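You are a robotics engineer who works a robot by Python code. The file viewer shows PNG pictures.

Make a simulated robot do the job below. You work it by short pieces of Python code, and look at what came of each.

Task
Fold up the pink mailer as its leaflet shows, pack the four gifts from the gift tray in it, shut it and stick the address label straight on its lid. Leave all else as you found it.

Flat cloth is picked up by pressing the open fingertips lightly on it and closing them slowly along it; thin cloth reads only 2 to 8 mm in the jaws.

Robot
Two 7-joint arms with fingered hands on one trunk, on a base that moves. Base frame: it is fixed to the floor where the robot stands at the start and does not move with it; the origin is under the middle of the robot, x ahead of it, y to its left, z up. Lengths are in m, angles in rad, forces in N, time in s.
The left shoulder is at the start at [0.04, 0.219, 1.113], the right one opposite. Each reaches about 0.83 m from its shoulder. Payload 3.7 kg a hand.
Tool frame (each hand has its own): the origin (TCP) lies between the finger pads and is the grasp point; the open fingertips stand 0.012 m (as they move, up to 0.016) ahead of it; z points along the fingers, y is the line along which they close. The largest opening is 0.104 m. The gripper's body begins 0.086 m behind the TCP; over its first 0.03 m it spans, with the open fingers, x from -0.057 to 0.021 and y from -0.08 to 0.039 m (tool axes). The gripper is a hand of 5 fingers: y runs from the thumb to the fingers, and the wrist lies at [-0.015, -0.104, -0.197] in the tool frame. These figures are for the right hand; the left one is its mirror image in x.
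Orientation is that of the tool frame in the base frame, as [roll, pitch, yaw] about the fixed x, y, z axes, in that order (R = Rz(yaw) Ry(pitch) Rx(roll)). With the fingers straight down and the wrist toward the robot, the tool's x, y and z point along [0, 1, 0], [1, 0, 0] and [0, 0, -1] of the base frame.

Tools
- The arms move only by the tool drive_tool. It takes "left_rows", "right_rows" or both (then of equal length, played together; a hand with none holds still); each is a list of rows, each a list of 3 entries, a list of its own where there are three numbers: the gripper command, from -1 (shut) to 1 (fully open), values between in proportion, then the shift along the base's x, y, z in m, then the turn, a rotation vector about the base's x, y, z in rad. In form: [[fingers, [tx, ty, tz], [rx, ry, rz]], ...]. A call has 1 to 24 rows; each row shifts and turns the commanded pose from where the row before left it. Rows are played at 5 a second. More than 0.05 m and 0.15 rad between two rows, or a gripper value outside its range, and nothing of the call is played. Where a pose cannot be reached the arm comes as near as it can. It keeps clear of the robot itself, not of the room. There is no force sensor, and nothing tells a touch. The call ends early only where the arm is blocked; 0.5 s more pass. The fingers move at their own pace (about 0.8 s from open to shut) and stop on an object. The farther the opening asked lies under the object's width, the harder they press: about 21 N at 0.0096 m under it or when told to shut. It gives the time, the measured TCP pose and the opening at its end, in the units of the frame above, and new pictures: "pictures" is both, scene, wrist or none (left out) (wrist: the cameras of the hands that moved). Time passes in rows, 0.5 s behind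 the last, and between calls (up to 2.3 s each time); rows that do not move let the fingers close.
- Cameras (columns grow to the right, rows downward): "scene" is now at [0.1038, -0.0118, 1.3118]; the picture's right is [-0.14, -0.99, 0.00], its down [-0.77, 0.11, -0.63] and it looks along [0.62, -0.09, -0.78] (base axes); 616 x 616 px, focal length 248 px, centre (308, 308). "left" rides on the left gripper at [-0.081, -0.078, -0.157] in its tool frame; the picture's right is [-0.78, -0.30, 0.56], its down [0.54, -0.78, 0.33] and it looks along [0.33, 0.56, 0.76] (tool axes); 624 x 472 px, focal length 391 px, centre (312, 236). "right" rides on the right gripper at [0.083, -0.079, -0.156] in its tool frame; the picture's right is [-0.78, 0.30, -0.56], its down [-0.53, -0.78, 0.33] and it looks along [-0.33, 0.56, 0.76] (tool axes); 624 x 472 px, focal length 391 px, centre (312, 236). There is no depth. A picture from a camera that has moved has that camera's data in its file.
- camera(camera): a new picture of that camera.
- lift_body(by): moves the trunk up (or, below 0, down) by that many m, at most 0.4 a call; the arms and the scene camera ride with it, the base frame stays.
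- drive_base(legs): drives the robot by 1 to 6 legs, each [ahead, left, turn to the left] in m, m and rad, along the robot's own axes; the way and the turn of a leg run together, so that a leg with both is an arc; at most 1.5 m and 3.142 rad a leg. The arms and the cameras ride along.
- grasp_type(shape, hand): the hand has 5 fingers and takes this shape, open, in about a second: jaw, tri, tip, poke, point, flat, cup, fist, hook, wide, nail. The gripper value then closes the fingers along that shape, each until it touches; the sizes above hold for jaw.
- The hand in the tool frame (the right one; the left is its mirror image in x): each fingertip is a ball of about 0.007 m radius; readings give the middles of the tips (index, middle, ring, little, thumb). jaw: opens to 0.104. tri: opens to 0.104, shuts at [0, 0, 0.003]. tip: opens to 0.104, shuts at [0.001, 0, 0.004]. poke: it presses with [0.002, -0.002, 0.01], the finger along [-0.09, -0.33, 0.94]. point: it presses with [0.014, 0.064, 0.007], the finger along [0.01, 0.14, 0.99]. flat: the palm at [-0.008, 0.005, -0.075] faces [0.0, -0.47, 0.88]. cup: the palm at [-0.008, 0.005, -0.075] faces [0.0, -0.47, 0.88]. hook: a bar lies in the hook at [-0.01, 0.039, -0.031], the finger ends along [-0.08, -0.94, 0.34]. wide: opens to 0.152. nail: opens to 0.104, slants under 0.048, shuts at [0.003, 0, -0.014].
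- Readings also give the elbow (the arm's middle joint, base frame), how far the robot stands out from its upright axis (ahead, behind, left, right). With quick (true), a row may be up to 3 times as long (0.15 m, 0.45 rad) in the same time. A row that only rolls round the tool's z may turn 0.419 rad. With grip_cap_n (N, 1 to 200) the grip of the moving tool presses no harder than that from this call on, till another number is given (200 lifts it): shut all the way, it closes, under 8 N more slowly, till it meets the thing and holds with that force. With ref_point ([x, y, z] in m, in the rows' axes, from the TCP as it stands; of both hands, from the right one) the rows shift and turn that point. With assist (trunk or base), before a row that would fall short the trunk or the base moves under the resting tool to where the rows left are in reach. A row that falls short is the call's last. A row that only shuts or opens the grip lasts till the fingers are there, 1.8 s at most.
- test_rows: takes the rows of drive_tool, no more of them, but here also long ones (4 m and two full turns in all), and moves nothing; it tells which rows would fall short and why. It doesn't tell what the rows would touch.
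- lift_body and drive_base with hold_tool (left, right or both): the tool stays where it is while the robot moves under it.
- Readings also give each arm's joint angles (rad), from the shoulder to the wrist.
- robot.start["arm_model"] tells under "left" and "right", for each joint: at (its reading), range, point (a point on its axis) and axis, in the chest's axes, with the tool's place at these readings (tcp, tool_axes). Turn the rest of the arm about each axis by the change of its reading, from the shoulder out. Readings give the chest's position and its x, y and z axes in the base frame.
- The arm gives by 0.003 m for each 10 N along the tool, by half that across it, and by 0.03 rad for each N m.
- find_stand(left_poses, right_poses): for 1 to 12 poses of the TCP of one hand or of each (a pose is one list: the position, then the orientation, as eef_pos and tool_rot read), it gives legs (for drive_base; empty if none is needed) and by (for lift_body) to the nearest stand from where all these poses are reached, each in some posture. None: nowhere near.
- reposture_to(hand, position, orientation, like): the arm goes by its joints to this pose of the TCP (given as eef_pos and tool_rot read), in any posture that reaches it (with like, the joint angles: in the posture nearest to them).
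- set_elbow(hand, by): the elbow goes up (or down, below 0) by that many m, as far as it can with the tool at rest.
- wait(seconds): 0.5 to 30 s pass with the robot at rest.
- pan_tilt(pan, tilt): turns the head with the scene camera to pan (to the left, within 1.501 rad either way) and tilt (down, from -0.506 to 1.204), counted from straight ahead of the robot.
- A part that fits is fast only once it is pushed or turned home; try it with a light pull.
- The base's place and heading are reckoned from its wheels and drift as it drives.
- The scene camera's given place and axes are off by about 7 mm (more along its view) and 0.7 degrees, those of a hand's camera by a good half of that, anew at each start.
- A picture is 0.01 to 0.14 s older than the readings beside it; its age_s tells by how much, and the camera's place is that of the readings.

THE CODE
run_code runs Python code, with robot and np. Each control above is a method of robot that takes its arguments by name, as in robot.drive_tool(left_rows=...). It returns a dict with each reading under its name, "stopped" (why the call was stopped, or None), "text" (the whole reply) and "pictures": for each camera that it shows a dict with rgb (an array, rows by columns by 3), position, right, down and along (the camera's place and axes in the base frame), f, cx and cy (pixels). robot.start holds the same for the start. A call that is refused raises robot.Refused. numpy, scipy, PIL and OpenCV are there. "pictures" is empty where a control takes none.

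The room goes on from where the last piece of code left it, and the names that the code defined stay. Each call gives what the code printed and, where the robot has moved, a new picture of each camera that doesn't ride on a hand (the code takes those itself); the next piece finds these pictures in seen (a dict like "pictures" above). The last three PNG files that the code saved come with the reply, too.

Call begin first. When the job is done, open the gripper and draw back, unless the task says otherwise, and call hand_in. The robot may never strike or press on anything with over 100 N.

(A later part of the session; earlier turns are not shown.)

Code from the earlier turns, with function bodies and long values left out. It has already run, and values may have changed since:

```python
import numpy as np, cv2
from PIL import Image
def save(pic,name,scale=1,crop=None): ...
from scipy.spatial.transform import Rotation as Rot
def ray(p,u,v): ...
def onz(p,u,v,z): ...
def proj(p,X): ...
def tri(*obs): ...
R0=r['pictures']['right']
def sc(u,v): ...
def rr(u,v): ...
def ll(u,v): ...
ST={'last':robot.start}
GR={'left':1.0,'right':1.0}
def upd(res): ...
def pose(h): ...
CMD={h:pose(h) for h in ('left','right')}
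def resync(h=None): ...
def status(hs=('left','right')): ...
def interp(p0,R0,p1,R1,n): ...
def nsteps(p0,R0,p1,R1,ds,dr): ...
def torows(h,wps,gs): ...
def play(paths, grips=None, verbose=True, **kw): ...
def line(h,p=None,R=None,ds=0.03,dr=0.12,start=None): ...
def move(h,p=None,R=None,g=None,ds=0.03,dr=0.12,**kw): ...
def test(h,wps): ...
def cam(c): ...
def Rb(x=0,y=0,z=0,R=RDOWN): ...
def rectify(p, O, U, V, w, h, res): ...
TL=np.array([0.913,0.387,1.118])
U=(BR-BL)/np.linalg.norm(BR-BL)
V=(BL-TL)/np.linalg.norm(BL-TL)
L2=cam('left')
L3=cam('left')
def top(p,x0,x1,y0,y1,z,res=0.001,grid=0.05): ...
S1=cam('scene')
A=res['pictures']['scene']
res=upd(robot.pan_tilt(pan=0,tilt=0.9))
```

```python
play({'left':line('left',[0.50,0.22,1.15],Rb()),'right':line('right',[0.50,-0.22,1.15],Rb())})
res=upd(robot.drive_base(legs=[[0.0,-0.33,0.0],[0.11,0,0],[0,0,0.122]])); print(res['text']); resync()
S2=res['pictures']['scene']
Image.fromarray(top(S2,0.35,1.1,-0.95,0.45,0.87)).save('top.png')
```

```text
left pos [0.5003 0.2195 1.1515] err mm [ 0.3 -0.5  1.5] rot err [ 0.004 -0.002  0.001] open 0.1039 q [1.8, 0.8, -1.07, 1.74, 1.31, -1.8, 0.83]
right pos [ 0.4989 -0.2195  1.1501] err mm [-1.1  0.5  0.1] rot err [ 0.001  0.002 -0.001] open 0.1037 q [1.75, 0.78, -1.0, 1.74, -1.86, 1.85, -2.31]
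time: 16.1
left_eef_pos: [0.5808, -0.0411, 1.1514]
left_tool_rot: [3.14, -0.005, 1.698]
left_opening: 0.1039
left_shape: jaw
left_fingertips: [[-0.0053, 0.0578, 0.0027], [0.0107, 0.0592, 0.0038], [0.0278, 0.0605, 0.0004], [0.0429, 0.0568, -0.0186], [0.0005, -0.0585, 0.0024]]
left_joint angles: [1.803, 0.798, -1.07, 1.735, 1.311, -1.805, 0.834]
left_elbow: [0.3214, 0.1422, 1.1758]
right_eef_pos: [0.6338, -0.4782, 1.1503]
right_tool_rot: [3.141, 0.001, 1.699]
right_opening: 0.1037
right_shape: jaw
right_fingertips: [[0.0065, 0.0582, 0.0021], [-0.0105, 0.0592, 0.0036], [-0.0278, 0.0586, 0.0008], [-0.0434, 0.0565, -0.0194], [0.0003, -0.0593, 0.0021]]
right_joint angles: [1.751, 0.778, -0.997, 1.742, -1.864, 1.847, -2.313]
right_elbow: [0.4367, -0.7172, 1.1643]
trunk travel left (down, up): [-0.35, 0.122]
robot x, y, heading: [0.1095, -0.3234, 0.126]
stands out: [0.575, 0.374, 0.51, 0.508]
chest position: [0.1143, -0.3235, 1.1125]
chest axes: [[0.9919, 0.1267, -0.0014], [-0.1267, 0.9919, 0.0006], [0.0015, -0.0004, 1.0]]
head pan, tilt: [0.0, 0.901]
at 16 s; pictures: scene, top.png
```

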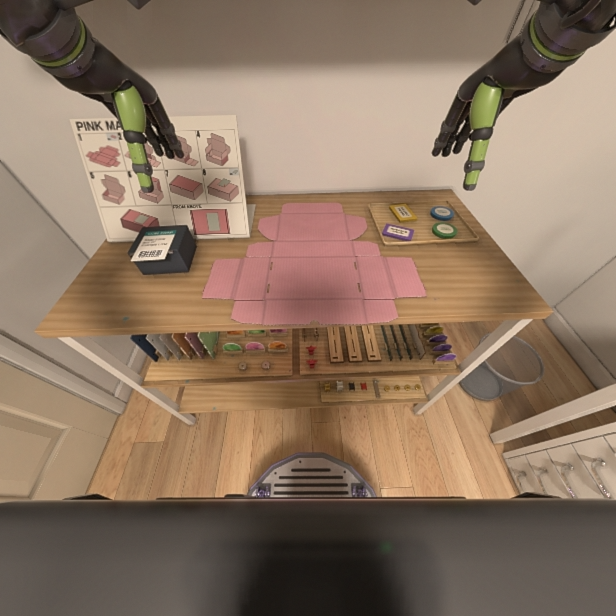

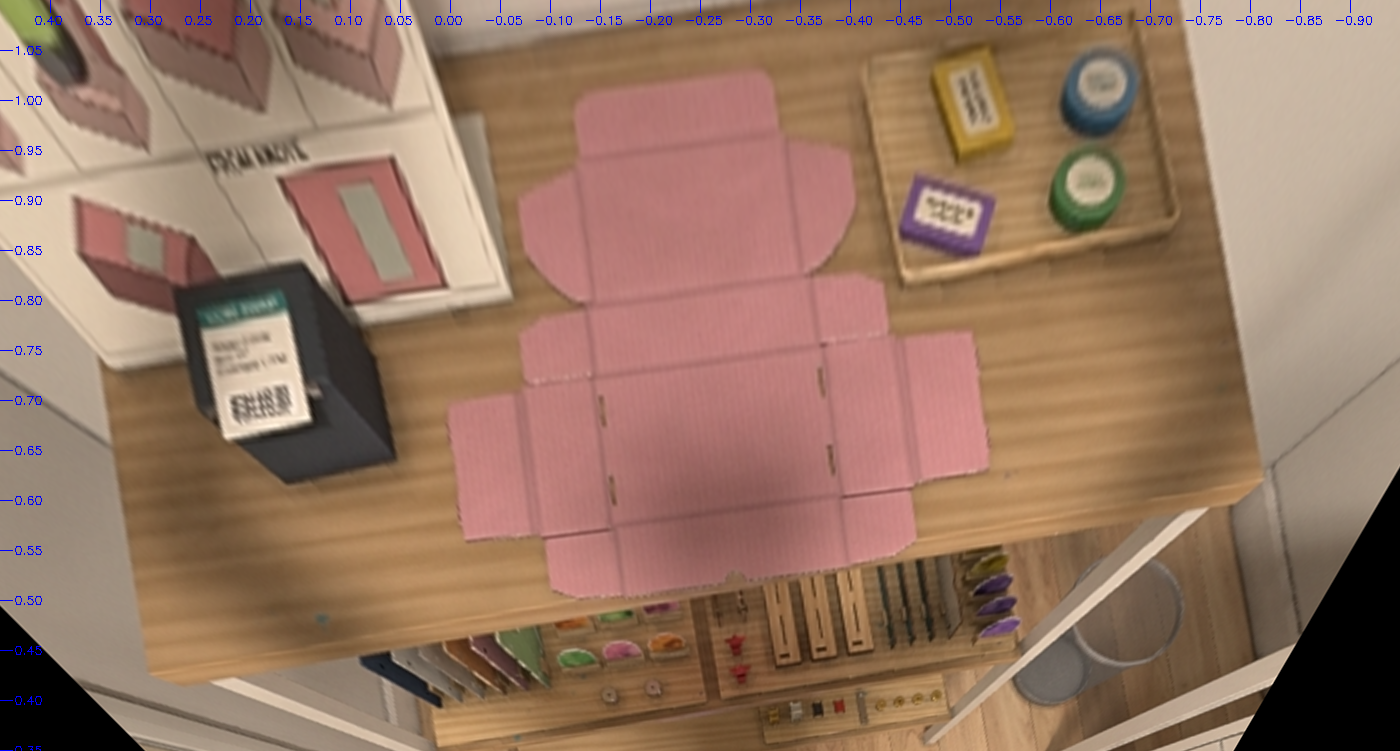

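```python
RW=Rot.from_euler('z',0.126); OW=np.array([0.1095,-0.3234,0])
def toW(p): return RW.inv().apply(np.array(p)-OW)
def toB(p): return RW.apply(np.array(p))+OW
def pose(h):
    r=ST['last']; return toW(r[h+'_eef_pos']),RW.inv()*Rot.from_euler('xyz',r[h+'_tool_rot'])
def torows(h,wps,gs):
    rows=[];p,R=CMD[h]
    for (q,Q),g in zip(wps,gs):
        rows.append([float(g),[float(x) for x in RW.apply(q-p)],[float(x) for x in RW.apply((Q*R.inv()).as_rotvec())]]);p,R=q,Q
    return rows
CAL={c:np.zeros(6) for c in ('left','right','scene')}
def rawW(p,c):
    q=dict(p);q['position']=toW(p['position'])
    for k in ('right','down','along'): q[k]=RW.inv().apply(p[k])
    q['name']=c; return q
def corr(p,cal=None):
    cal=CAL[p['name']] if cal is None else cal
    raw=p.get('raw',p)
    M=np.stack([raw['right'],raw['down'],raw['along']],1); u_,_,vt=np.linalg.svd(M);M=u_@vt
    M2=M@Rot.from_rotvec(cal[3:]).as_matrix()
    q=dict(raw);q['raw']=raw;q['position']=raw['position']+M@cal[:3];q['right'],q['down'],q['along']=M2.T
    return q
def cam(c): return corr(rawW(robot.camera(camera=c)['pictures'][c],c))
resync()
VIEWS=[]
def grab(c):
    p=cam(c);VIEWS.append(p);return p
play({'left':line('left',[0.52,0.12,1.08],Rb()),'right':line('right',[0.5,-0.3,1.15],Rb())})
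a=grab('left')
move('left',[0.50,0.17,1.02],Rb(z=-35,y=0))
b=grab('left')
move('left',[0.60,0.10,1.04],Rb(z=-20,y=-10,x=-10))
c=grab('left')
def mont(ps,name,cols=2,scale=1):
    ims=[np.asarray(p['rgb'] if isinstance(p,dict) else p).astype(np.uint8) for p in ps]
    H=max(i.shape[0] for i in ims);W=max(i.shape[1] for i in ims)
    rows=(len(ims)+cols-1)//cols
    out=np.zeros((H*rows,W*cols,3),np.uint8)
    for k,i in enumerate(ims): out[(k//cols)*H:(k//cols)*H+i.shape[0],(k%cols)*W:(k%cols)*W+i.shape[1]]=i
    im=Image.fromarray(out)
    if scale!=1: im=im.resize((int(im.width*scale),int(im.height*scale)),Image.LANCZOS)
    im.save(name)
mont([a,b,c],'m.png')
```

```text
left pos [0.5197 0.1197 1.0804] err mm [-0.3 -0.3  0.4] rot err [-0.002  0.002  0.001] open 0.1039 q [1.69, 0.6, -1.18, 1.79, 1.16, -1.73, 1.08]
right pos [ 0.5017 -0.2999  1.1521] err mm [1.7 0.1 2.1] rot err [-0.     0.002  0.002] open 0.1037 q [1.76, 0.96, -1.01, 1.7, -1.8, 1.77, -2.5]
left pos [0.4994 0.1671 1.0205] err mm [-0.6 -2.9  0.5] rot err [0.003 0.004 0.005] open 0.1039 q [1.46, 0.88, -1.07, 1.88, 1.4, -1.39, 0.36]
left pos [0.5996 0.0975 1.04  ] err mm [-0.4 -2.5  0. ] rot err [-0.004  0.003 -0.   ] open 0.1039 q [1.44, 0.64, -1.07, 1.61, 1.17, -1.21, 0.61]
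at 22 s; pictures: scene, m.png
```

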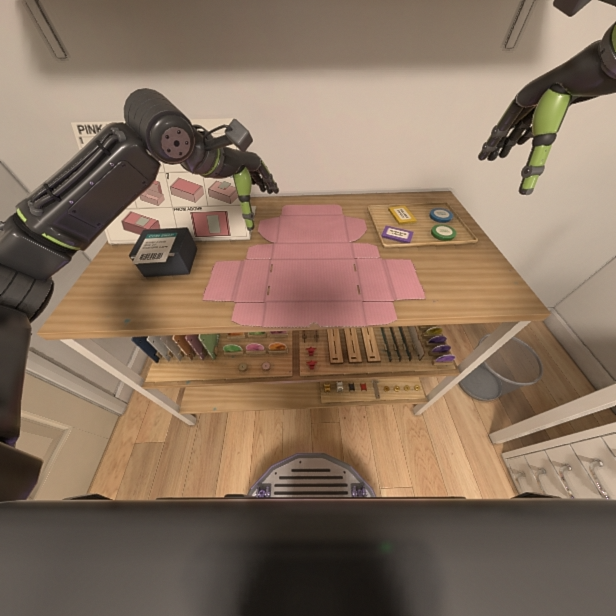

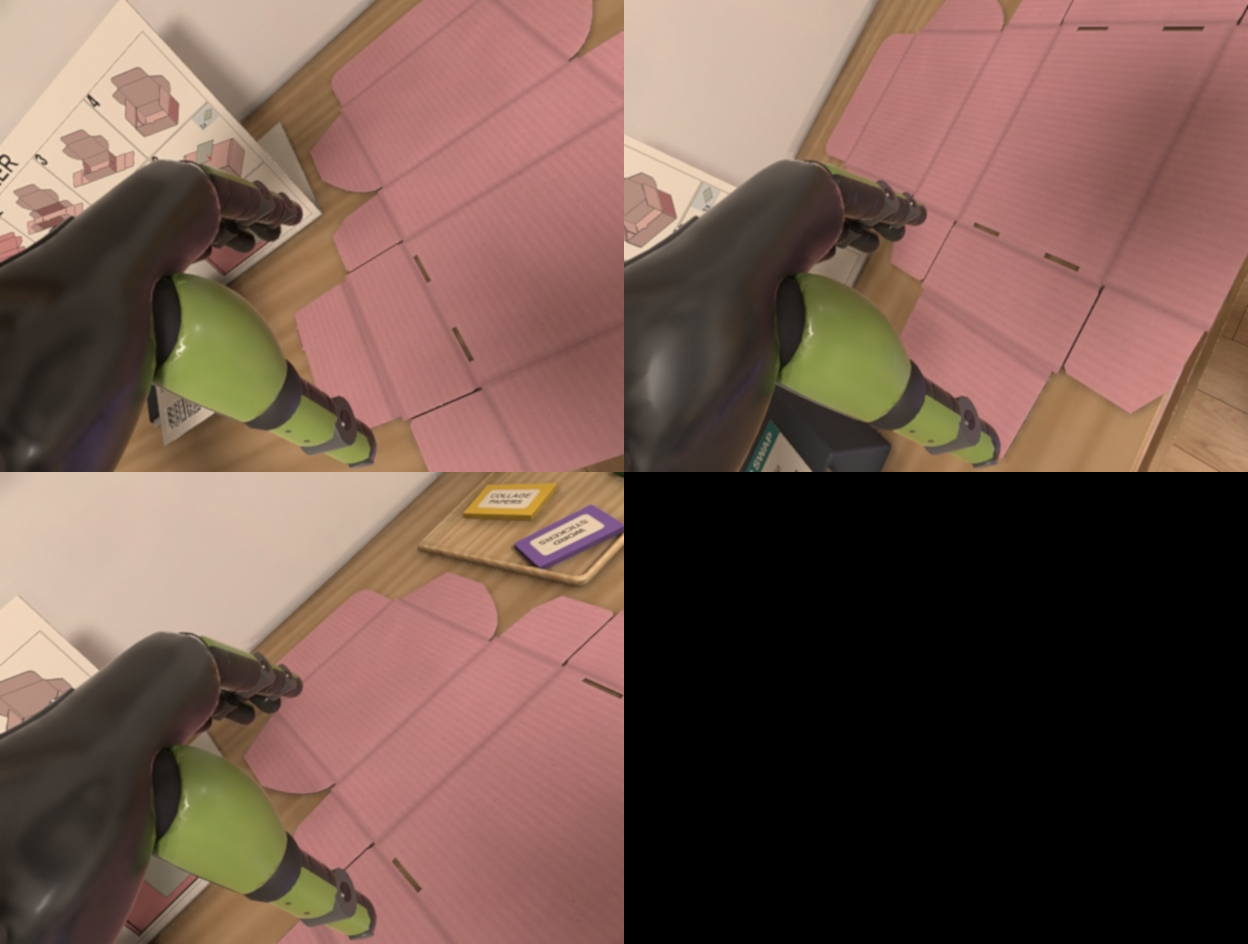

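```python
move('left',[0.48,0.05,1.17],Rb(z=-10,y=8));d=grab('left')
move('left',[0.46,-0.02,1.03],Rb(z=10,y=0));e=grab('left')
move('left',[0.58,0.18,1.12],Rb(z=-60,y=0));f=grab('left')
move('left',[0.5,0.3,1.15],Rb())
mont([d,e,f],'m.png')
out=[]
for p,R in [([0.52,-0.14,1.08],Rb()),([0.50,-0.19,1.02],Rb(z=35)),([0.60,-0.12,1.04],Rb(z=20,y=-10,x=10)),([0.48,-0.07,1.17],Rb(z=10,y=8)),([0.46,0.0,1.03],Rb(z=-10)),([0.58,-0.2,1.12],Rb(z=60))]:
    move('right',p,R);out.append(grab('right'))
move('right',[0.5,-0.3,1.15],Rb())
mont(out,'m2.png')
S3=grab('scene')
```

```text
left pos [0.479  0.049  1.1689] err mm [-1.  -1.  -1.1] rot err [0.002 0.002 0.001] open 0.1039 q [1.96, 0.38, -1.21, 1.52, 1.48, -1.81, 0.96]
left pos [ 0.4604 -0.0228  1.0304] err mm [ 0.4 -2.8  0.4] rot err [-0.     0.001 -0.001] open 0.1039 q [1.87, 0.22, -1.5, 1.8, 1.24, -1.74, 1.7]
left pos [0.5795 0.1781 1.1194] err mm [-0.5 -1.9 -0.6] rot err [-0.005  0.007  0.001] open 0.1039 q [1.76, 0.61, -1.17, 1.12, 1.81, -1.52, -0.45]
left pos [0.5006 0.2998 1.1498] err mm [ 0.6 -0.2 -0.2] rot err [-0.005  0.001  0.006] open 0.1039 q [1.97, 1.01, -1.3, 1.7, 1.45, -1.64, 0.67]
right pos [ 0.5224 -0.1394  1.0811] err mm [2.4 0.6 1.1] rot err [-0.001  0.002  0.002] open 0.1037 q [1.68, 0.64, -1.15, 1.78, -1.97, 1.73, -2.12]
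right pos [ 0.5012 -0.19    1.0199] err mm [ 1.2  0.  -0.1] rot err [ 0.003  0.001 -0.005] open 0.1037 q [1.45, 0.93, -1.05, 1.87, -1.71, 1.38, -2.84]
right pos [ 0.601  -0.1178  1.0392] err mm [ 1.   2.2 -0.8] rot err [ 0.001  0.003 -0.   ] open 0.1037 q [1.45, 0.68, -1.06, 1.59, -1.93, 1.21, -2.58]
right pos [ 0.4824 -0.0698  1.1703] err mm [2.4 0.2 0.3] rot err [-0.001  0.003 -0.003] open 0.1037 q [1.98, 0.43, -1.23, 1.52, -1.64, 1.79, -2.22]
right pos [4.6230e-01 4.0000e-04 1.0295e+00] err mm [ 2.3  0.4 -0.5] rot err [-0.002  0.003 -0.006] open 0.1037 q [1.87, 0.29, -1.51, 1.85, -1.89, 1.73, -1.45]
right pos [ 0.5487 -0.1428  1.0957] err mm [-31.3  57.2 -24.3] rot err [ 0.004  0.003 -0.334] open 0.1037 q [1.78, 0.72, -1.29, 1.52, -1.51, 1.35, -3.0]
right pos [ 0.4709 -0.2456  1.1264] err mm [-29.1  54.4 -23.6] rot err [-0.002 -0.002 -0.336] open 0.1037 q [2.01, 0.92, -1.4, 1.93, -1.78, 1.8, -1.9]
at 46 s; pictures: scene, m.png, m2.png
```

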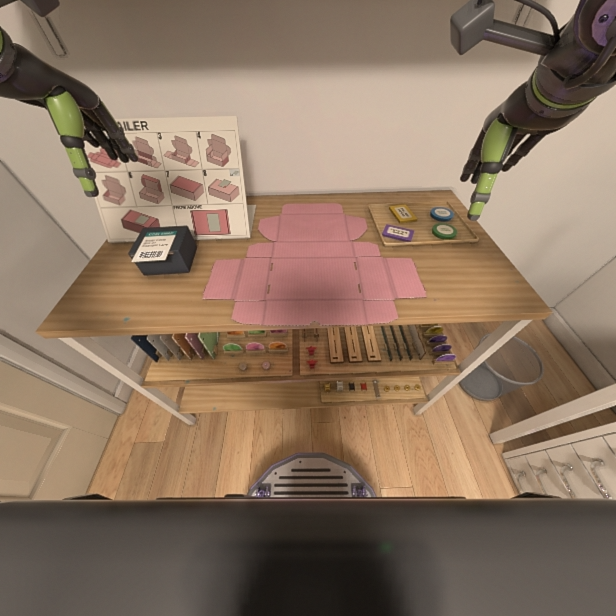

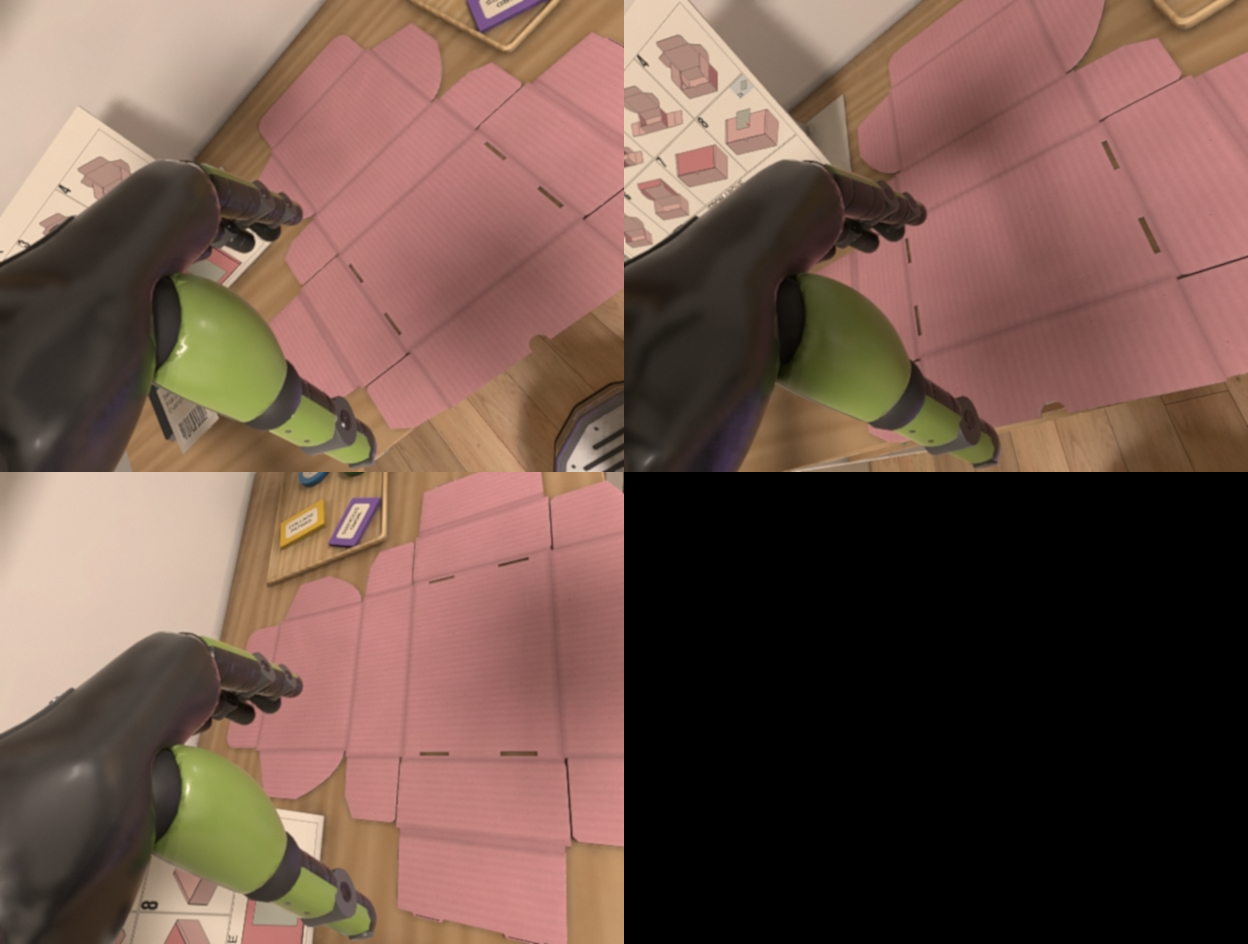

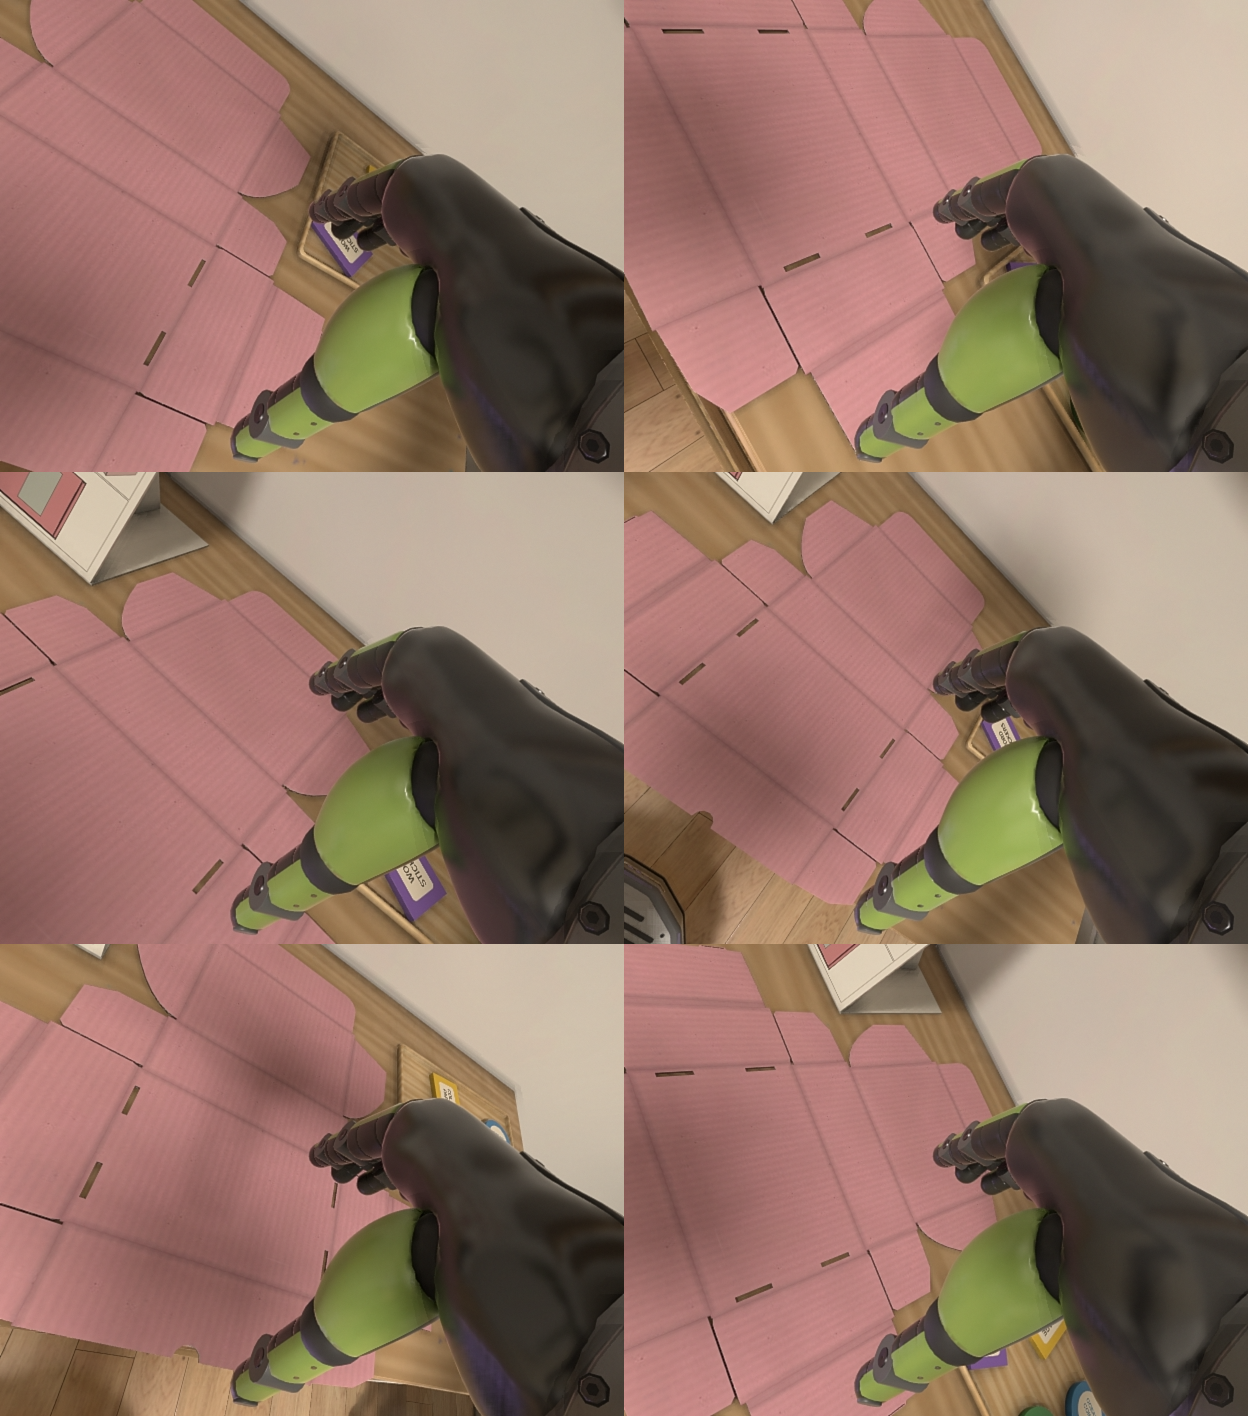

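```python
resync()
def play(paths,grips=None,verbose=True,tol=0.012,**kw):
    n=max(len(v) for v in paths.values())
    paths={h:list(v)+[v[-1]]*(n-len(v)) for h,v in paths.items()}
    G={}
    for h in paths:
        g=(grips or {}).get(h,GR[h])
        G[h]=(list(g)+[g[-1]]*(n-len(g))) if np.ndim(g) else [g]*n
    res=None
    for i in range(0,n,24):
        args={h+'_rows':torows(h,paths[h][i:i+24],G[h][i:i+24]) for h in paths}
        res=upd(robot.drive_tool(**args,**kw))
        for h in paths:
            CMD[h]=paths[h][i:i+24][-1];GR[h]=G[h][i:i+24][-1]
        extra=[l for l in res['text'].split('\n') if l.split(':')[0] not in res and not l.startswith('at ')]
        if extra: print('NOTE',extra)
        bad=any(np.linalg.norm(pose(h)[0]-CMD[h][0])>tol or (pose(h)[1]*CMD[h][1].inv()).magnitude()>0.08 for h in paths)
        if res['stopped'] or bad:
            status(tuple(paths))
            for h in paths: resync(h)
            raise RuntimeError('move did not finish: '+str(res['stopped']))
    if verbose: status(tuple(paths))
    return res
mont([top(VIEWS[i],0.36,0.96,-0.3,0.3,0.872,0.001) for i in (3,5,9,12)],'m.png')
```

```text
at 46 s; pictures: m.png
```

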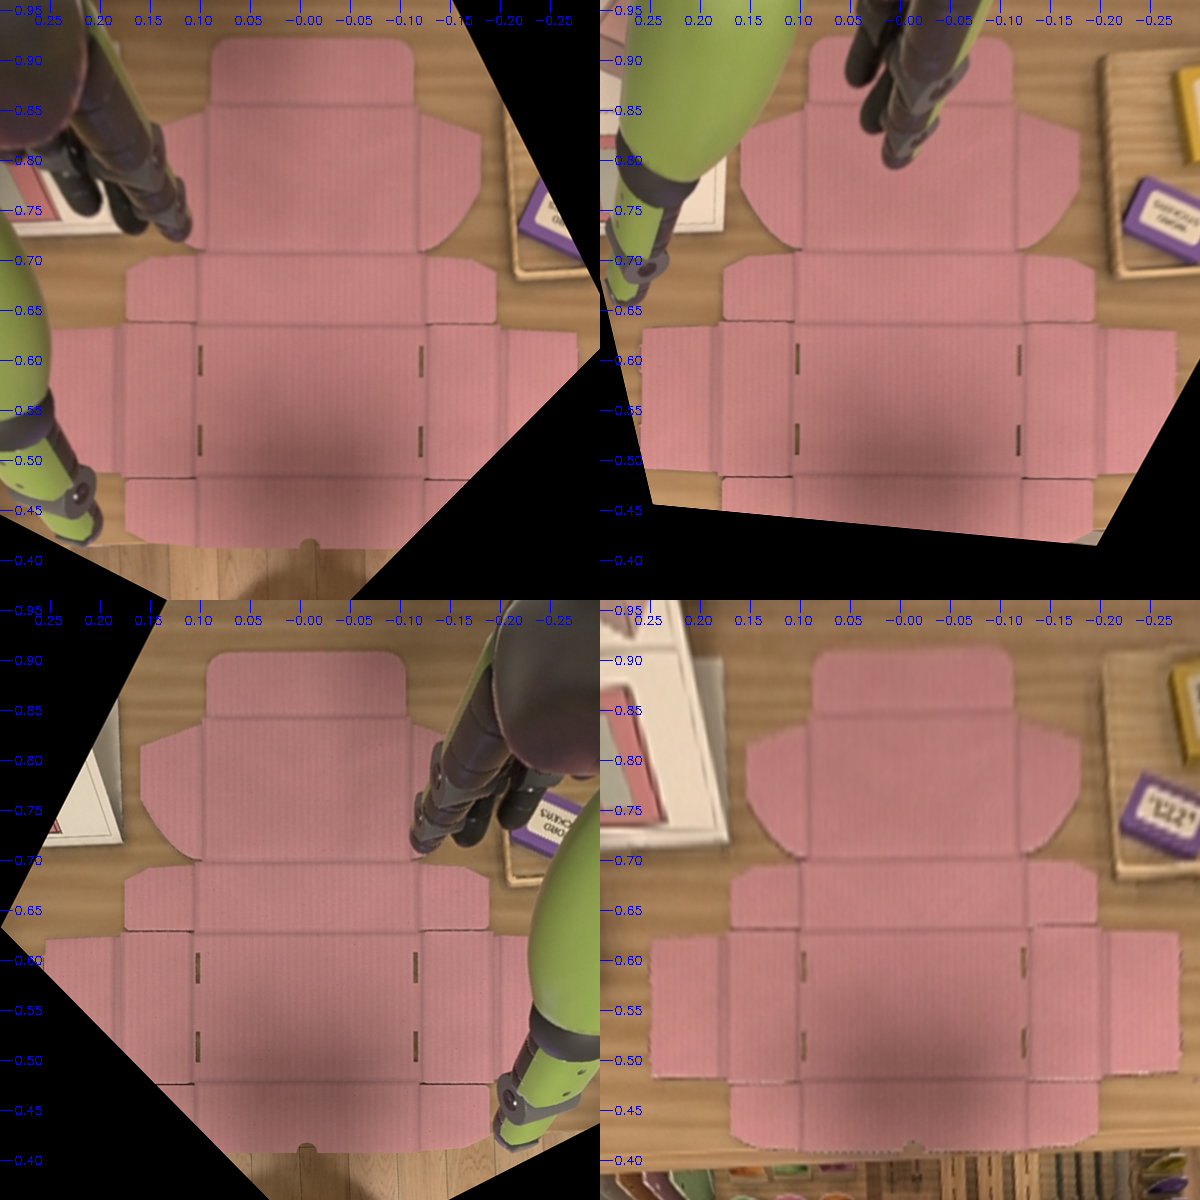

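```python
from scipy.optimize import least_squares
LMpx=[(200,360),(200,440),(421,361),(421,441),(197,322),(425,323),(195,478),(426,479),(203,249),(423,250),(125,325),(497,326),(125,476),(497,478),(211,103),(414,104),(310,542),(480,133),(143,128),(216,43),(409,43),(576,333),(42,328),(42,468),(576,472),(126,268),(496,270),(126,528),(495,530)]
LM=np.array([[0.96-r*0.001,0.3-c*0.001,0.872] for c,r in LMpx])
polyL=np.array([(0,250),(150,150),(215,150),(310,195),(310,235),(250,270),(330,380),(390,440),(380,472),(0,472)])
def free(p,uv,m=8):
    H,W=p['rgb'].shape[:2]
    for u,v in uv:
        if not(m<u<W-m and m<v<H-m): return False
        if p['name']!='scene':
            uu=u if p['name']=='left' else 624-u
            if cv2.pointPolygonTest(polyL.astype(np.float32),(float(uu),float(v)),True)>-8: return False
    return True
def patch(p,X,half,res=0.0004):
    im=rectify(p,X+[half,half,0],[0,-1,0],[-1,0,0],2*half+res/2,2*half+res/2,res).astype(np.float32)+1
    g=np.log(im[...,0])*0.5+np.log(im[...,2])*1.5-np.log(im[...,1])*1.0
    return cv2.GaussianBlur(g,(0,0),1.5)
def match(LM,views,search=0.012,half=0.018):
    obs=[]
    for j,X in enumerate(LM):
        cs=[X+[a*half,b*half,0] for a in(-1,1) for b in(-1,1)]
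        vis=[i for i,p in enumerate(views) if free(p,proj(p,np.array(cs)),2)]
        cand=[i for i in vis if views[i]['name']=='left']
        if not cand: continue
        ref=3 if 3 in cand else cand[0]
        T=patch(views[ref],X,half)
        for i in vis:
            I=patch(views[i],X,half+search)
            m=cv2.matchTemplate(I,T,cv2.TM_CCOEFF_NORMED);_,mx,_,(c,r)=cv2.minMaxLoc(m)
            if mx<0.6 or c in(0,m.shape[1]-1) or r in (0,m.shape[0]-1): continue
            dc=0.5*(m[r,c-1]-m[r,c+1])/(m[r,c-1]-2*m[r,c]+m[r,c+1]);dr=0.5*(m[r-1,c]-m[r+1,c])/(m[r-1,c]-2*m[r,c]+m[r+1,c])
            n=(m.shape[0]-1)/2
            Y=X+[-(r+dr-n)*0.0004,-(c+dc-n)*0.0004,0]
            obs.append((i,j,*proj(views[i],Y)[0]))
    return obs
names=['left','right','scene']
def BA(obs,LM):
    def f(x):
        cal={n:x[6*k:6*k+6] for k,n in enumerate(names)};P=x[18:].reshape(-1,3)
        vs=[corr(p,cal[p['name']]) for p in VIEWS]
        r=[proj(vs[i],P[j])[0]-[u,v] for i,j,u,v in obs]
        pr=[cal[n]/np.array([.004]*3+[.007]*3)/(1.7 if n=='scene' else 1)*0.7 for n in names]
        return np.concatenate([np.ravel(r),np.ravel(pr),((P-LM)/0.05).ravel(),(P[:,2]-P[:8,2].mean())/0.004])
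    x0=np.concatenate([CAL[n] for n in names]+[LM.ravel()])
    s=least_squares(f,x0,loss='soft_l1',f_scale=0.7,x_scale=0.003,max_nfev=30)
    r=f(s.x)[:2*len(obs)].reshape(-1,2)
    return s.x,r
obs=match(LM,VIEWS);print(len(obs))
x,r_=BA(obs,LM)
for k,n in enumerate(names): CAL[n]=x[6*k:6*k+6];print(n,np.round(CAL[n],4))
P=x[18:].reshape(-1,3);print('rms',np.sqrt((r_**2).mean()),np.median(abs(r_)))
for j in range(len(P)): print(LMpx[j],np.round(P[j],4),sum(o[1]==j for o in obs))
```

```text
159
left [ 0.0037 -0.0018  0.0041 -0.0057 -0.0003 -0.0049]
right [0.0049 0.0036 0.0027 0.0072 0.0024 0.0042]
scene [-0.      0.005   0.0019  0.0044 -0.0037  0.0047]
rms 0.35078694955431405 0.21884402873782705
(200, 360) [0.6016 0.1    0.8629] 10
(200, 440) [0.521  0.0994 0.8627] 9
(421, 361) [ 0.6011 -0.1226  0.864 ] 10
(421, 441) [ 0.5209 -0.1233  0.8639] 9
(197, 322) [0.6405 0.1036 0.8617] 9
(425, 323) [ 0.6397 -0.1266  0.8633] 10
(195, 478) [0.4825 0.1046 0.8626] 7
(426, 479) [ 0.4829 -0.129   0.8632] 8
(203, 249) [0.7154 0.097  0.8615] 9
(423, 250) [ 0.7136 -0.124   0.8631] 10
(125, 325) [0.6364 0.1755 0.8626] 8
(497, 326) [ 0.6367 -0.1985  0.8642] 7
(125, 476) [0.4847 0.1745 0.8621] 4
(497, 478) [ 0.4832 -0.2013  0.8646] 4
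(211, 103) [0.8591 0.0905 0.8636] 3
(414, 104) [ 0.8596 -0.114   0.8637] 6
(310, 542) [ 0.4192 -0.0111  0.8626] 5
(480, 133) [ 0.8311 -0.1802  0.864 ] 5
(143, 128) [0.8354 0.1581 0.8634] 3
(216, 43) [0.9197 0.0856 0.8639] 4
(409, 43) [ 0.9206 -0.1085  0.8635] 4
(576, 333) [ 0.6303 -0.2781  0.8645] 3
(42, 328) [0.632  0.258  0.8631] 0
(42, 468) [0.492  0.258  0.8631] 0
(576, 472) [ 0.488  -0.276   0.8631] 0
(126, 268) [0.6937 0.1724 0.8614] 5
(496, 270) [ 0.6925 -0.1969  0.8647] 5
(126, 528) [0.4325 0.1717 0.8629] 2
(495, 530) [ 0.43   -0.195   0.8631] 0
at 46 s; pictures: none, as the robot has not moved
```

```python
VIEWS=[corr(p) for p in VIEWS]
ZT=0.863
Image.fromarray(top(VIEWS[0],0.40,0.68,0.04,0.29,ZT,0.00025,0.01 and 0.02)).save('a.png')
Image.fromarray(top(VIEWS[5],0.44,0.95,-0.30,0.29,ZT,0.0004,0.02)).save('b.png')
Image.fromarray(top(VIEWS[9],0.38,0.95,-0.30,0.29,ZT,0.0004,0.02)).save('c.png')
```

```text
at 46 s; pictures: a.png, b.png, c.png
```

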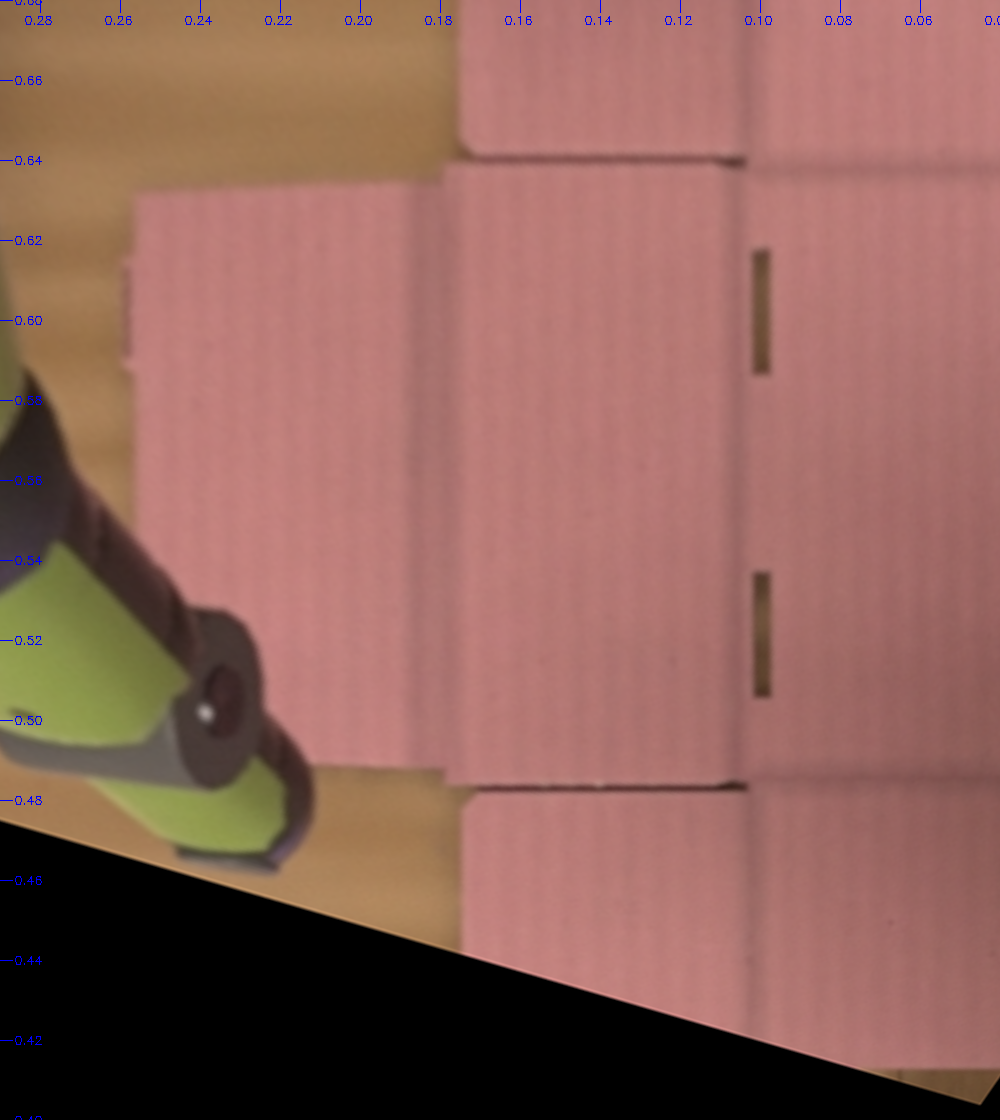

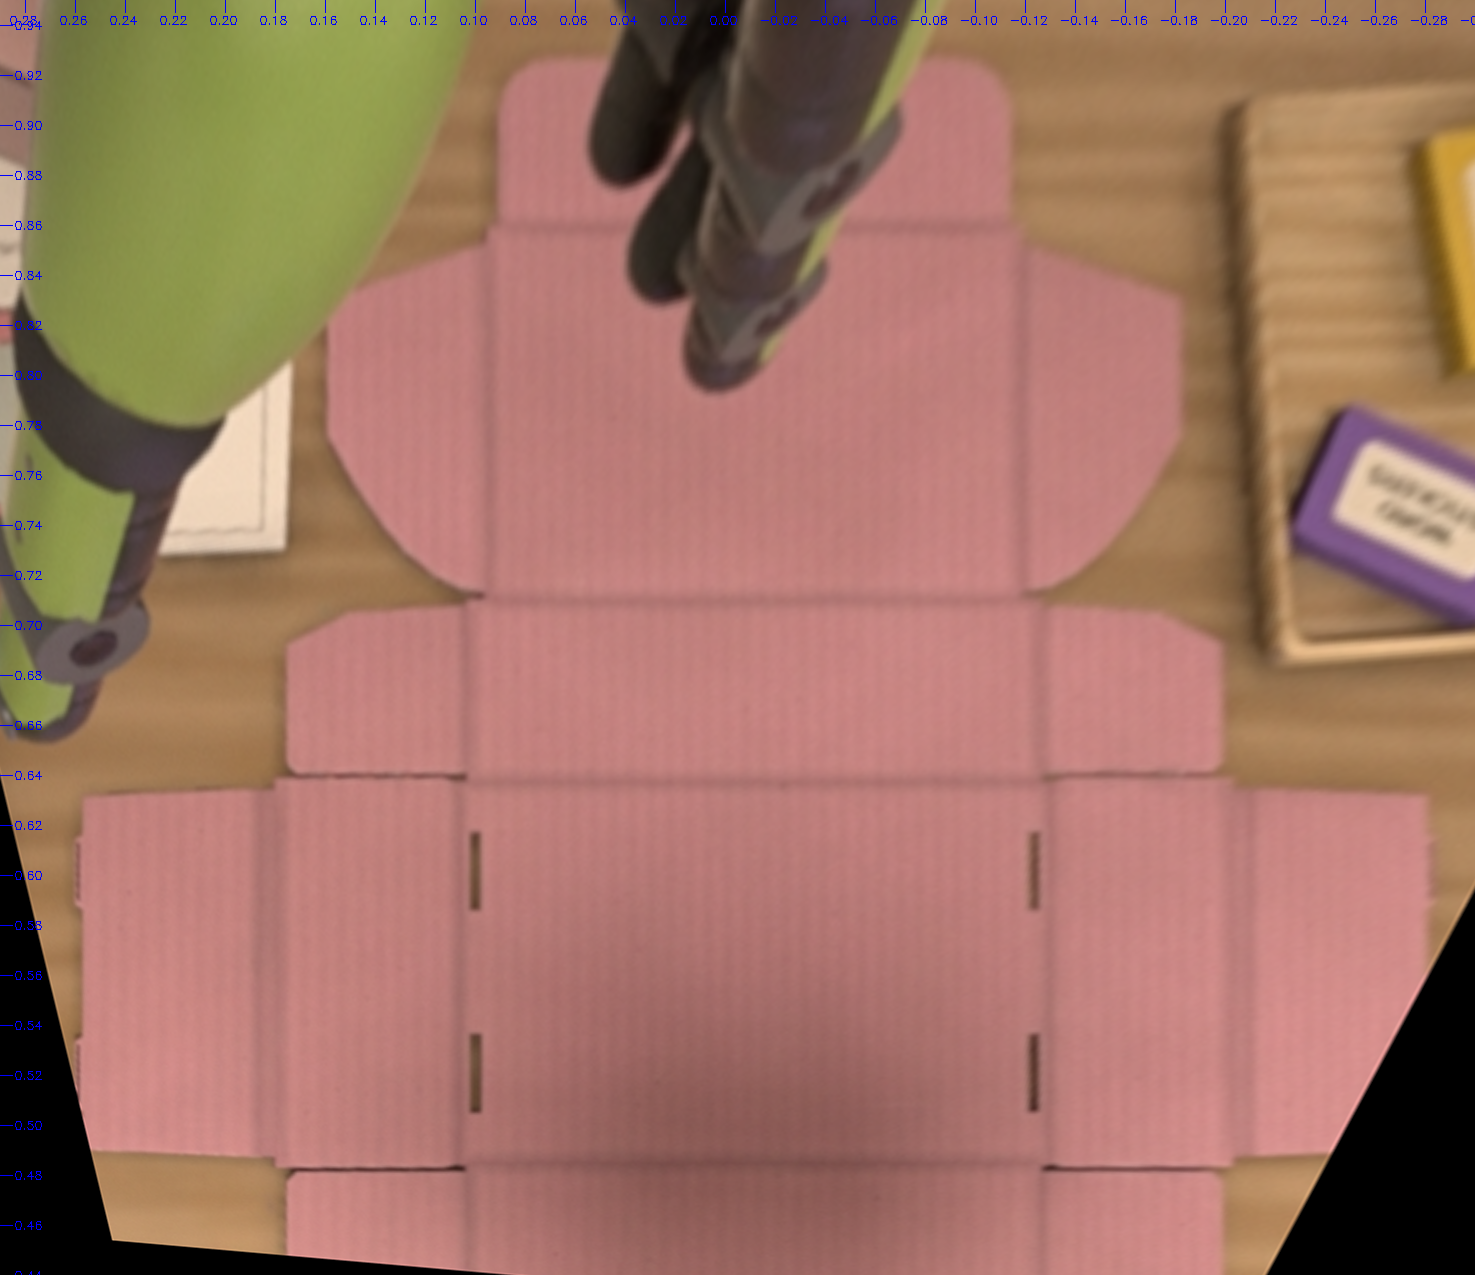

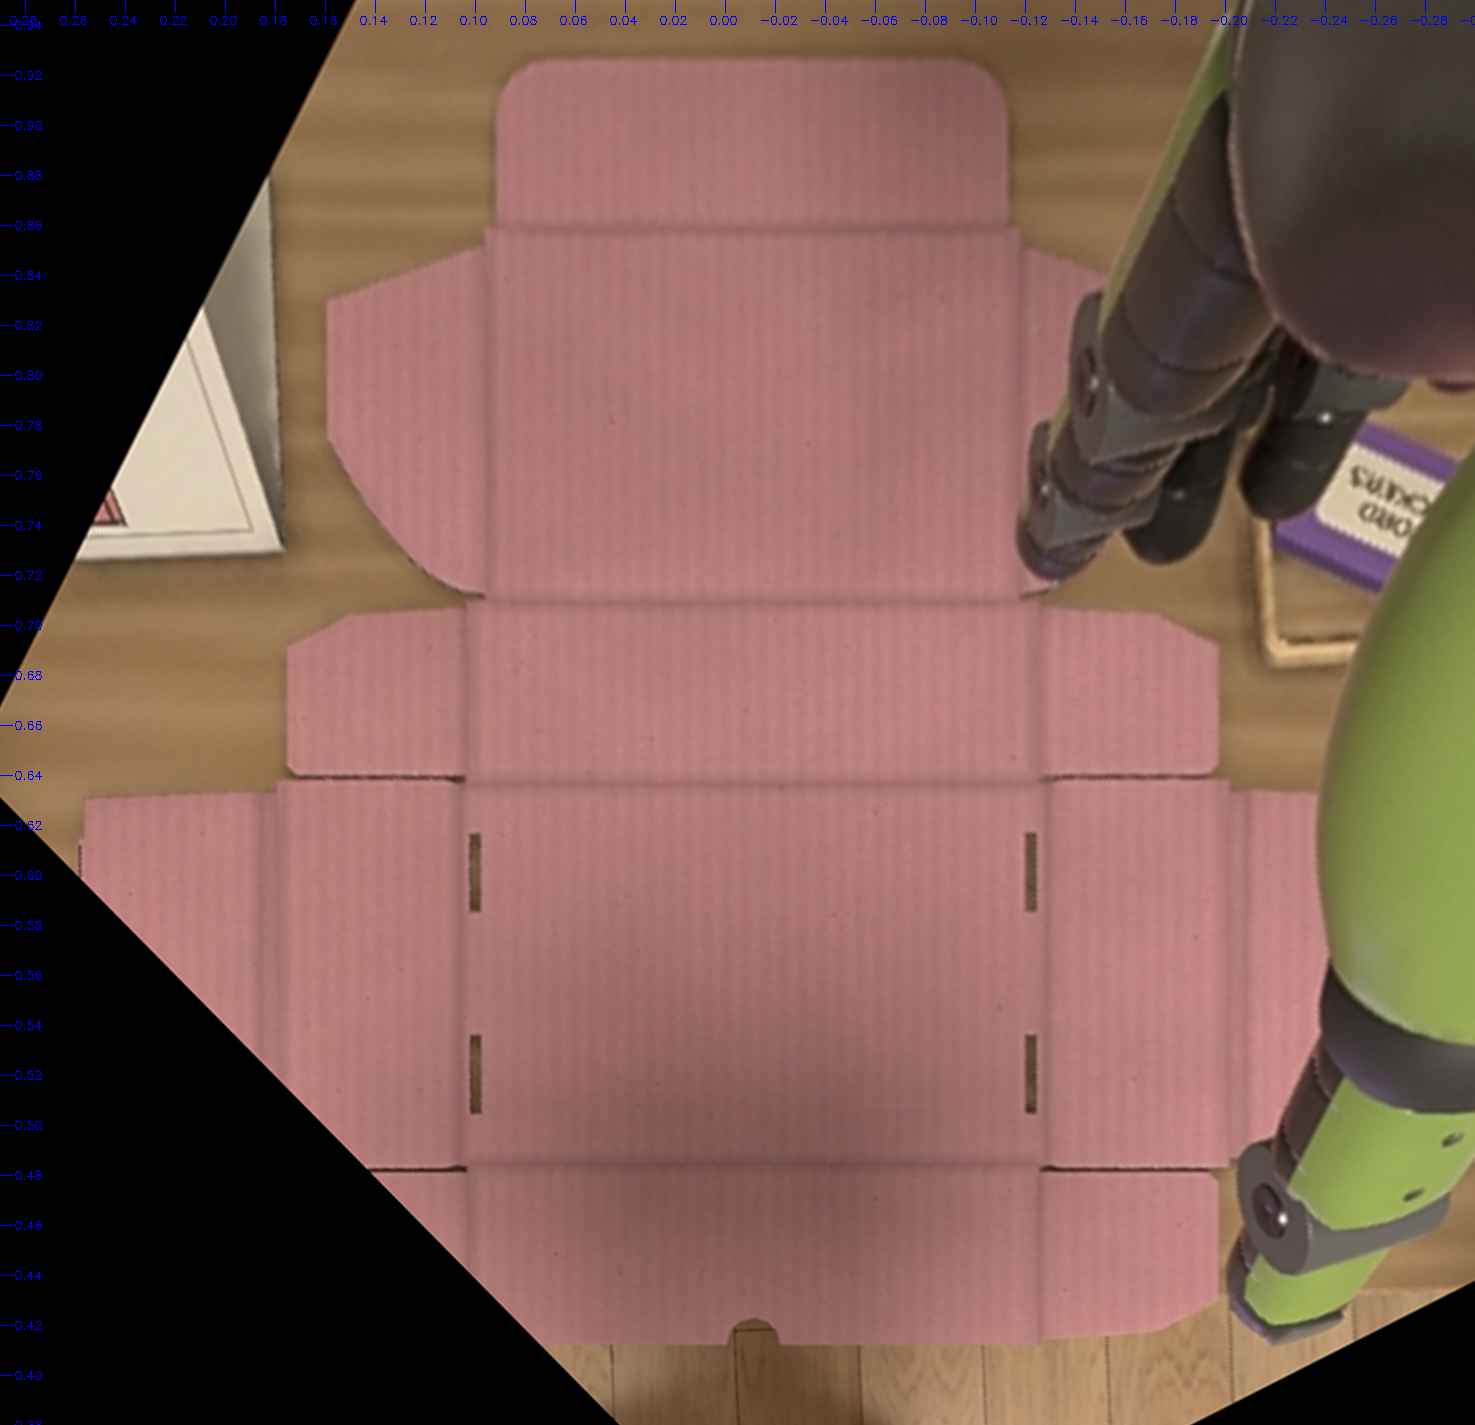

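```python
# right hand side-on in front of the left camera
move('right',[0.52,-0.10,1.08],Rb())
CAMT={'left':(np.array([-0.081,-0.078,-0.157]),np.array([[-0.78,-0.30,0.56],[0.54,-0.78,0.33],[0.33,0.56,0.76]]).T),
      'right':(np.array([0.083,-0.079,-0.156]),np.array([[-0.78,0.30,-0.56],[-0.53,-0.78,0.33],[-0.33,0.56,0.76]]).T)}
Rl=Rb(z=-90)*Rot.from_euler('x',45,degrees=True)
print(Rl.apply(CAMT['left'][1].T),Rl.apply(CAMT['left'][0]))
test('left',[(np.array([0.56,0.12,1.15]),Rl)])
Rl=Rb(z=-60)*Rot.from_euler('x',-35,degrees=True)
print(Rl.apply(CAMT['left'][1].T),Rl.apply(CAMT['left'][0]))
test('left',[(np.array([0.56,0.12,1.15]),Rl)])
```

```text
right pos [ 0.517  -0.0974  1.0785] err mm [-3.   2.6 -1.5] rot err [ 0.004 -0.001 -0.001] open 0.1037 q [1.87, 0.59, -1.42, 1.78, -1.86, 1.58, -1.96]
[[-0.78        0.60811183 -0.18384776]
 [ 0.54        0.78488853  0.31819805]
 [ 0.33        0.14142136 -0.93338095]] [-0.081      -0.05586144  0.16617009]
every row is in reach
left fingertips at the last pose, as now bent (base frame): [[0.649, -0.173, 1.106], [0.666, -0.171, 1.105], [0.683, -0.173, 1.107], [0.699, -0.182, 1.123], [0.645, -0.091, 1.19]]
[[-0.63777122 -0.45534784 -0.63079808]
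 [ 0.24282453  0.65941557 -0.71770979]
 [ 0.73311    -0.60978377 -0.30135275]] [-0.14712074  0.09282059  0.08386791]
every row is in reach
left fingertips at the last pose, as now bent (base frame): [[0.675, -0.177, 1.18], [0.689, -0.168, 1.18], [0.702, -0.156, 1.184], [0.706, -0.137, 1.198], [0.622, -0.096, 1.114]]
at 49 s; pictures: scene
```

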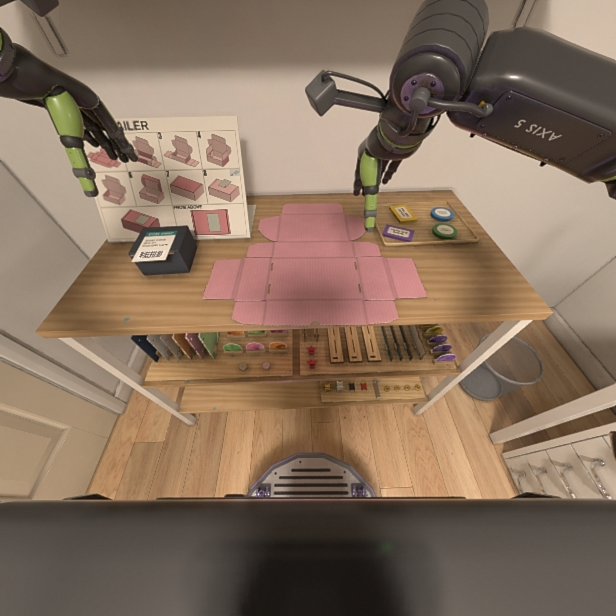

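```python
move('left',[0.5,0.22,1.1],Rl)
move('right',[0.53,-0.02,1.04],Rb(z=20))
def shape(h,s):
    res=upd(robot.grasp_type(shape=s,hand=h));GR[h]=1.0
    print(s,res[h+'_opening'],res[h+'_fingertips'],np.round(pose(h)[0],4));return res
def grip(h,g,n=1,**kw):
    res=play({h:[CMD[h]]*n},{h:g},verbose=False,**kw);print('grip',g,res[h+'_opening'],res[h+'_fingertips']);return res
def side(p,h='right',res=0.0005):
    o,R=pose(h);M=R.as_matrix()
    im=rectify(p,o+M@np.array([0,-0.15,-0.22]),M[:,1],M[:,2],0.28,0.26,res).copy()
    for y in np.arange(-0.14,0.13,0.02):
        for z in np.arange(-0.2,0.03,0.02): cv2.circle(im,(int((y+0.15)/res),int((z+0.22)/res)),3 if abs(y)+abs(z)<1e-6 else 1,(0,0,255),-1)
    return im
ims=[]
ims.append(side(cam('left')))
grip('right',-1);ims.append(side(cam('left')))
shape('right','nail');grip('right',-0.3);ims.append(side(cam('left')))
grip('right',-1);ims.append(side(cam('left')))
shape('right','point');ims.append(side(cam('left')))
shape('right','flat');ims.append(side(cam('left')))
mont(ims,'m.png',3)
```

```text
left pos [0.5001 0.2204 1.0997] err mm [ 0.1  0.4 -0.3] rot err [ 0.    -0.006  0.001] open 0.1039 q [1.35, 1.25, -1.03, 1.77, 2.28, -0.84, -0.72]
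right pos [ 0.5288 -0.0202  1.0388] err mm [-1.2 -0.2 -1.2] rot err [0.003 0.002 0.006] open 0.1037 q [1.77, 0.45, -1.42, 1.69, -1.87, 1.37, -2.22]
grip -1 0.0 [[0.0061, 0.0031, 0.0037], [-0.0111, 0.0022, 0.0043], [-0.0273, 0.0038, 0.0003], [-0.0424, 0.0055, -0.0127], [0.0004, -0.006, 0.0027]]
nail 0.0983 [[0.0004, 0.0575, 0.0029], [-0.0091, -0.0043, -0.0461], [-0.0253, -0.0096, -0.052], [-0.0365, -0.0096, -0.0579], [0.0005, -0.0554, 0.0026]] [ 0.5291 -0.0208  1.0386]
grip -0.3 0.0341 [[0.0018, 0.0229, -0.0136], [-0.0086, -0.004, -0.0474], [-0.0248, -0.0066, -0.0564], [-0.0353, -0.0078, -0.063], [0.001, -0.0251, -0.0149]]
grip -1 0.0002 [[0.0043, 0.005, -0.0139], [-0.0076, -0.0041, -0.0469], [-0.0248, -0.0068, -0.0545], [-0.0357, -0.0072, -0.0624], [0.0018, -0.0068, -0.0148]]
point 0.0002 [[0.014, 0.0661, -0.0016], [-0.0098, -0.0074, -0.0549], [-0.0265, -0.0109, -0.0586], [-0.0367, -0.0109, -0.0603], [0.0189, 0.0339, -0.0279]] [ 0.529  -0.0207  1.0386]
flat 0.0963 [[0.0108, 0.0926, -0.0212], [-0.011, 0.1004, -0.0144], [-0.0324, 0.0912, -0.0167], [-0.0527, 0.0684, -0.0282], [0.0411, 0.0566, -0.0467]] [ 0.5292 -0.0207  1.0385]
at 64 s; pictures: scene, m.png
```

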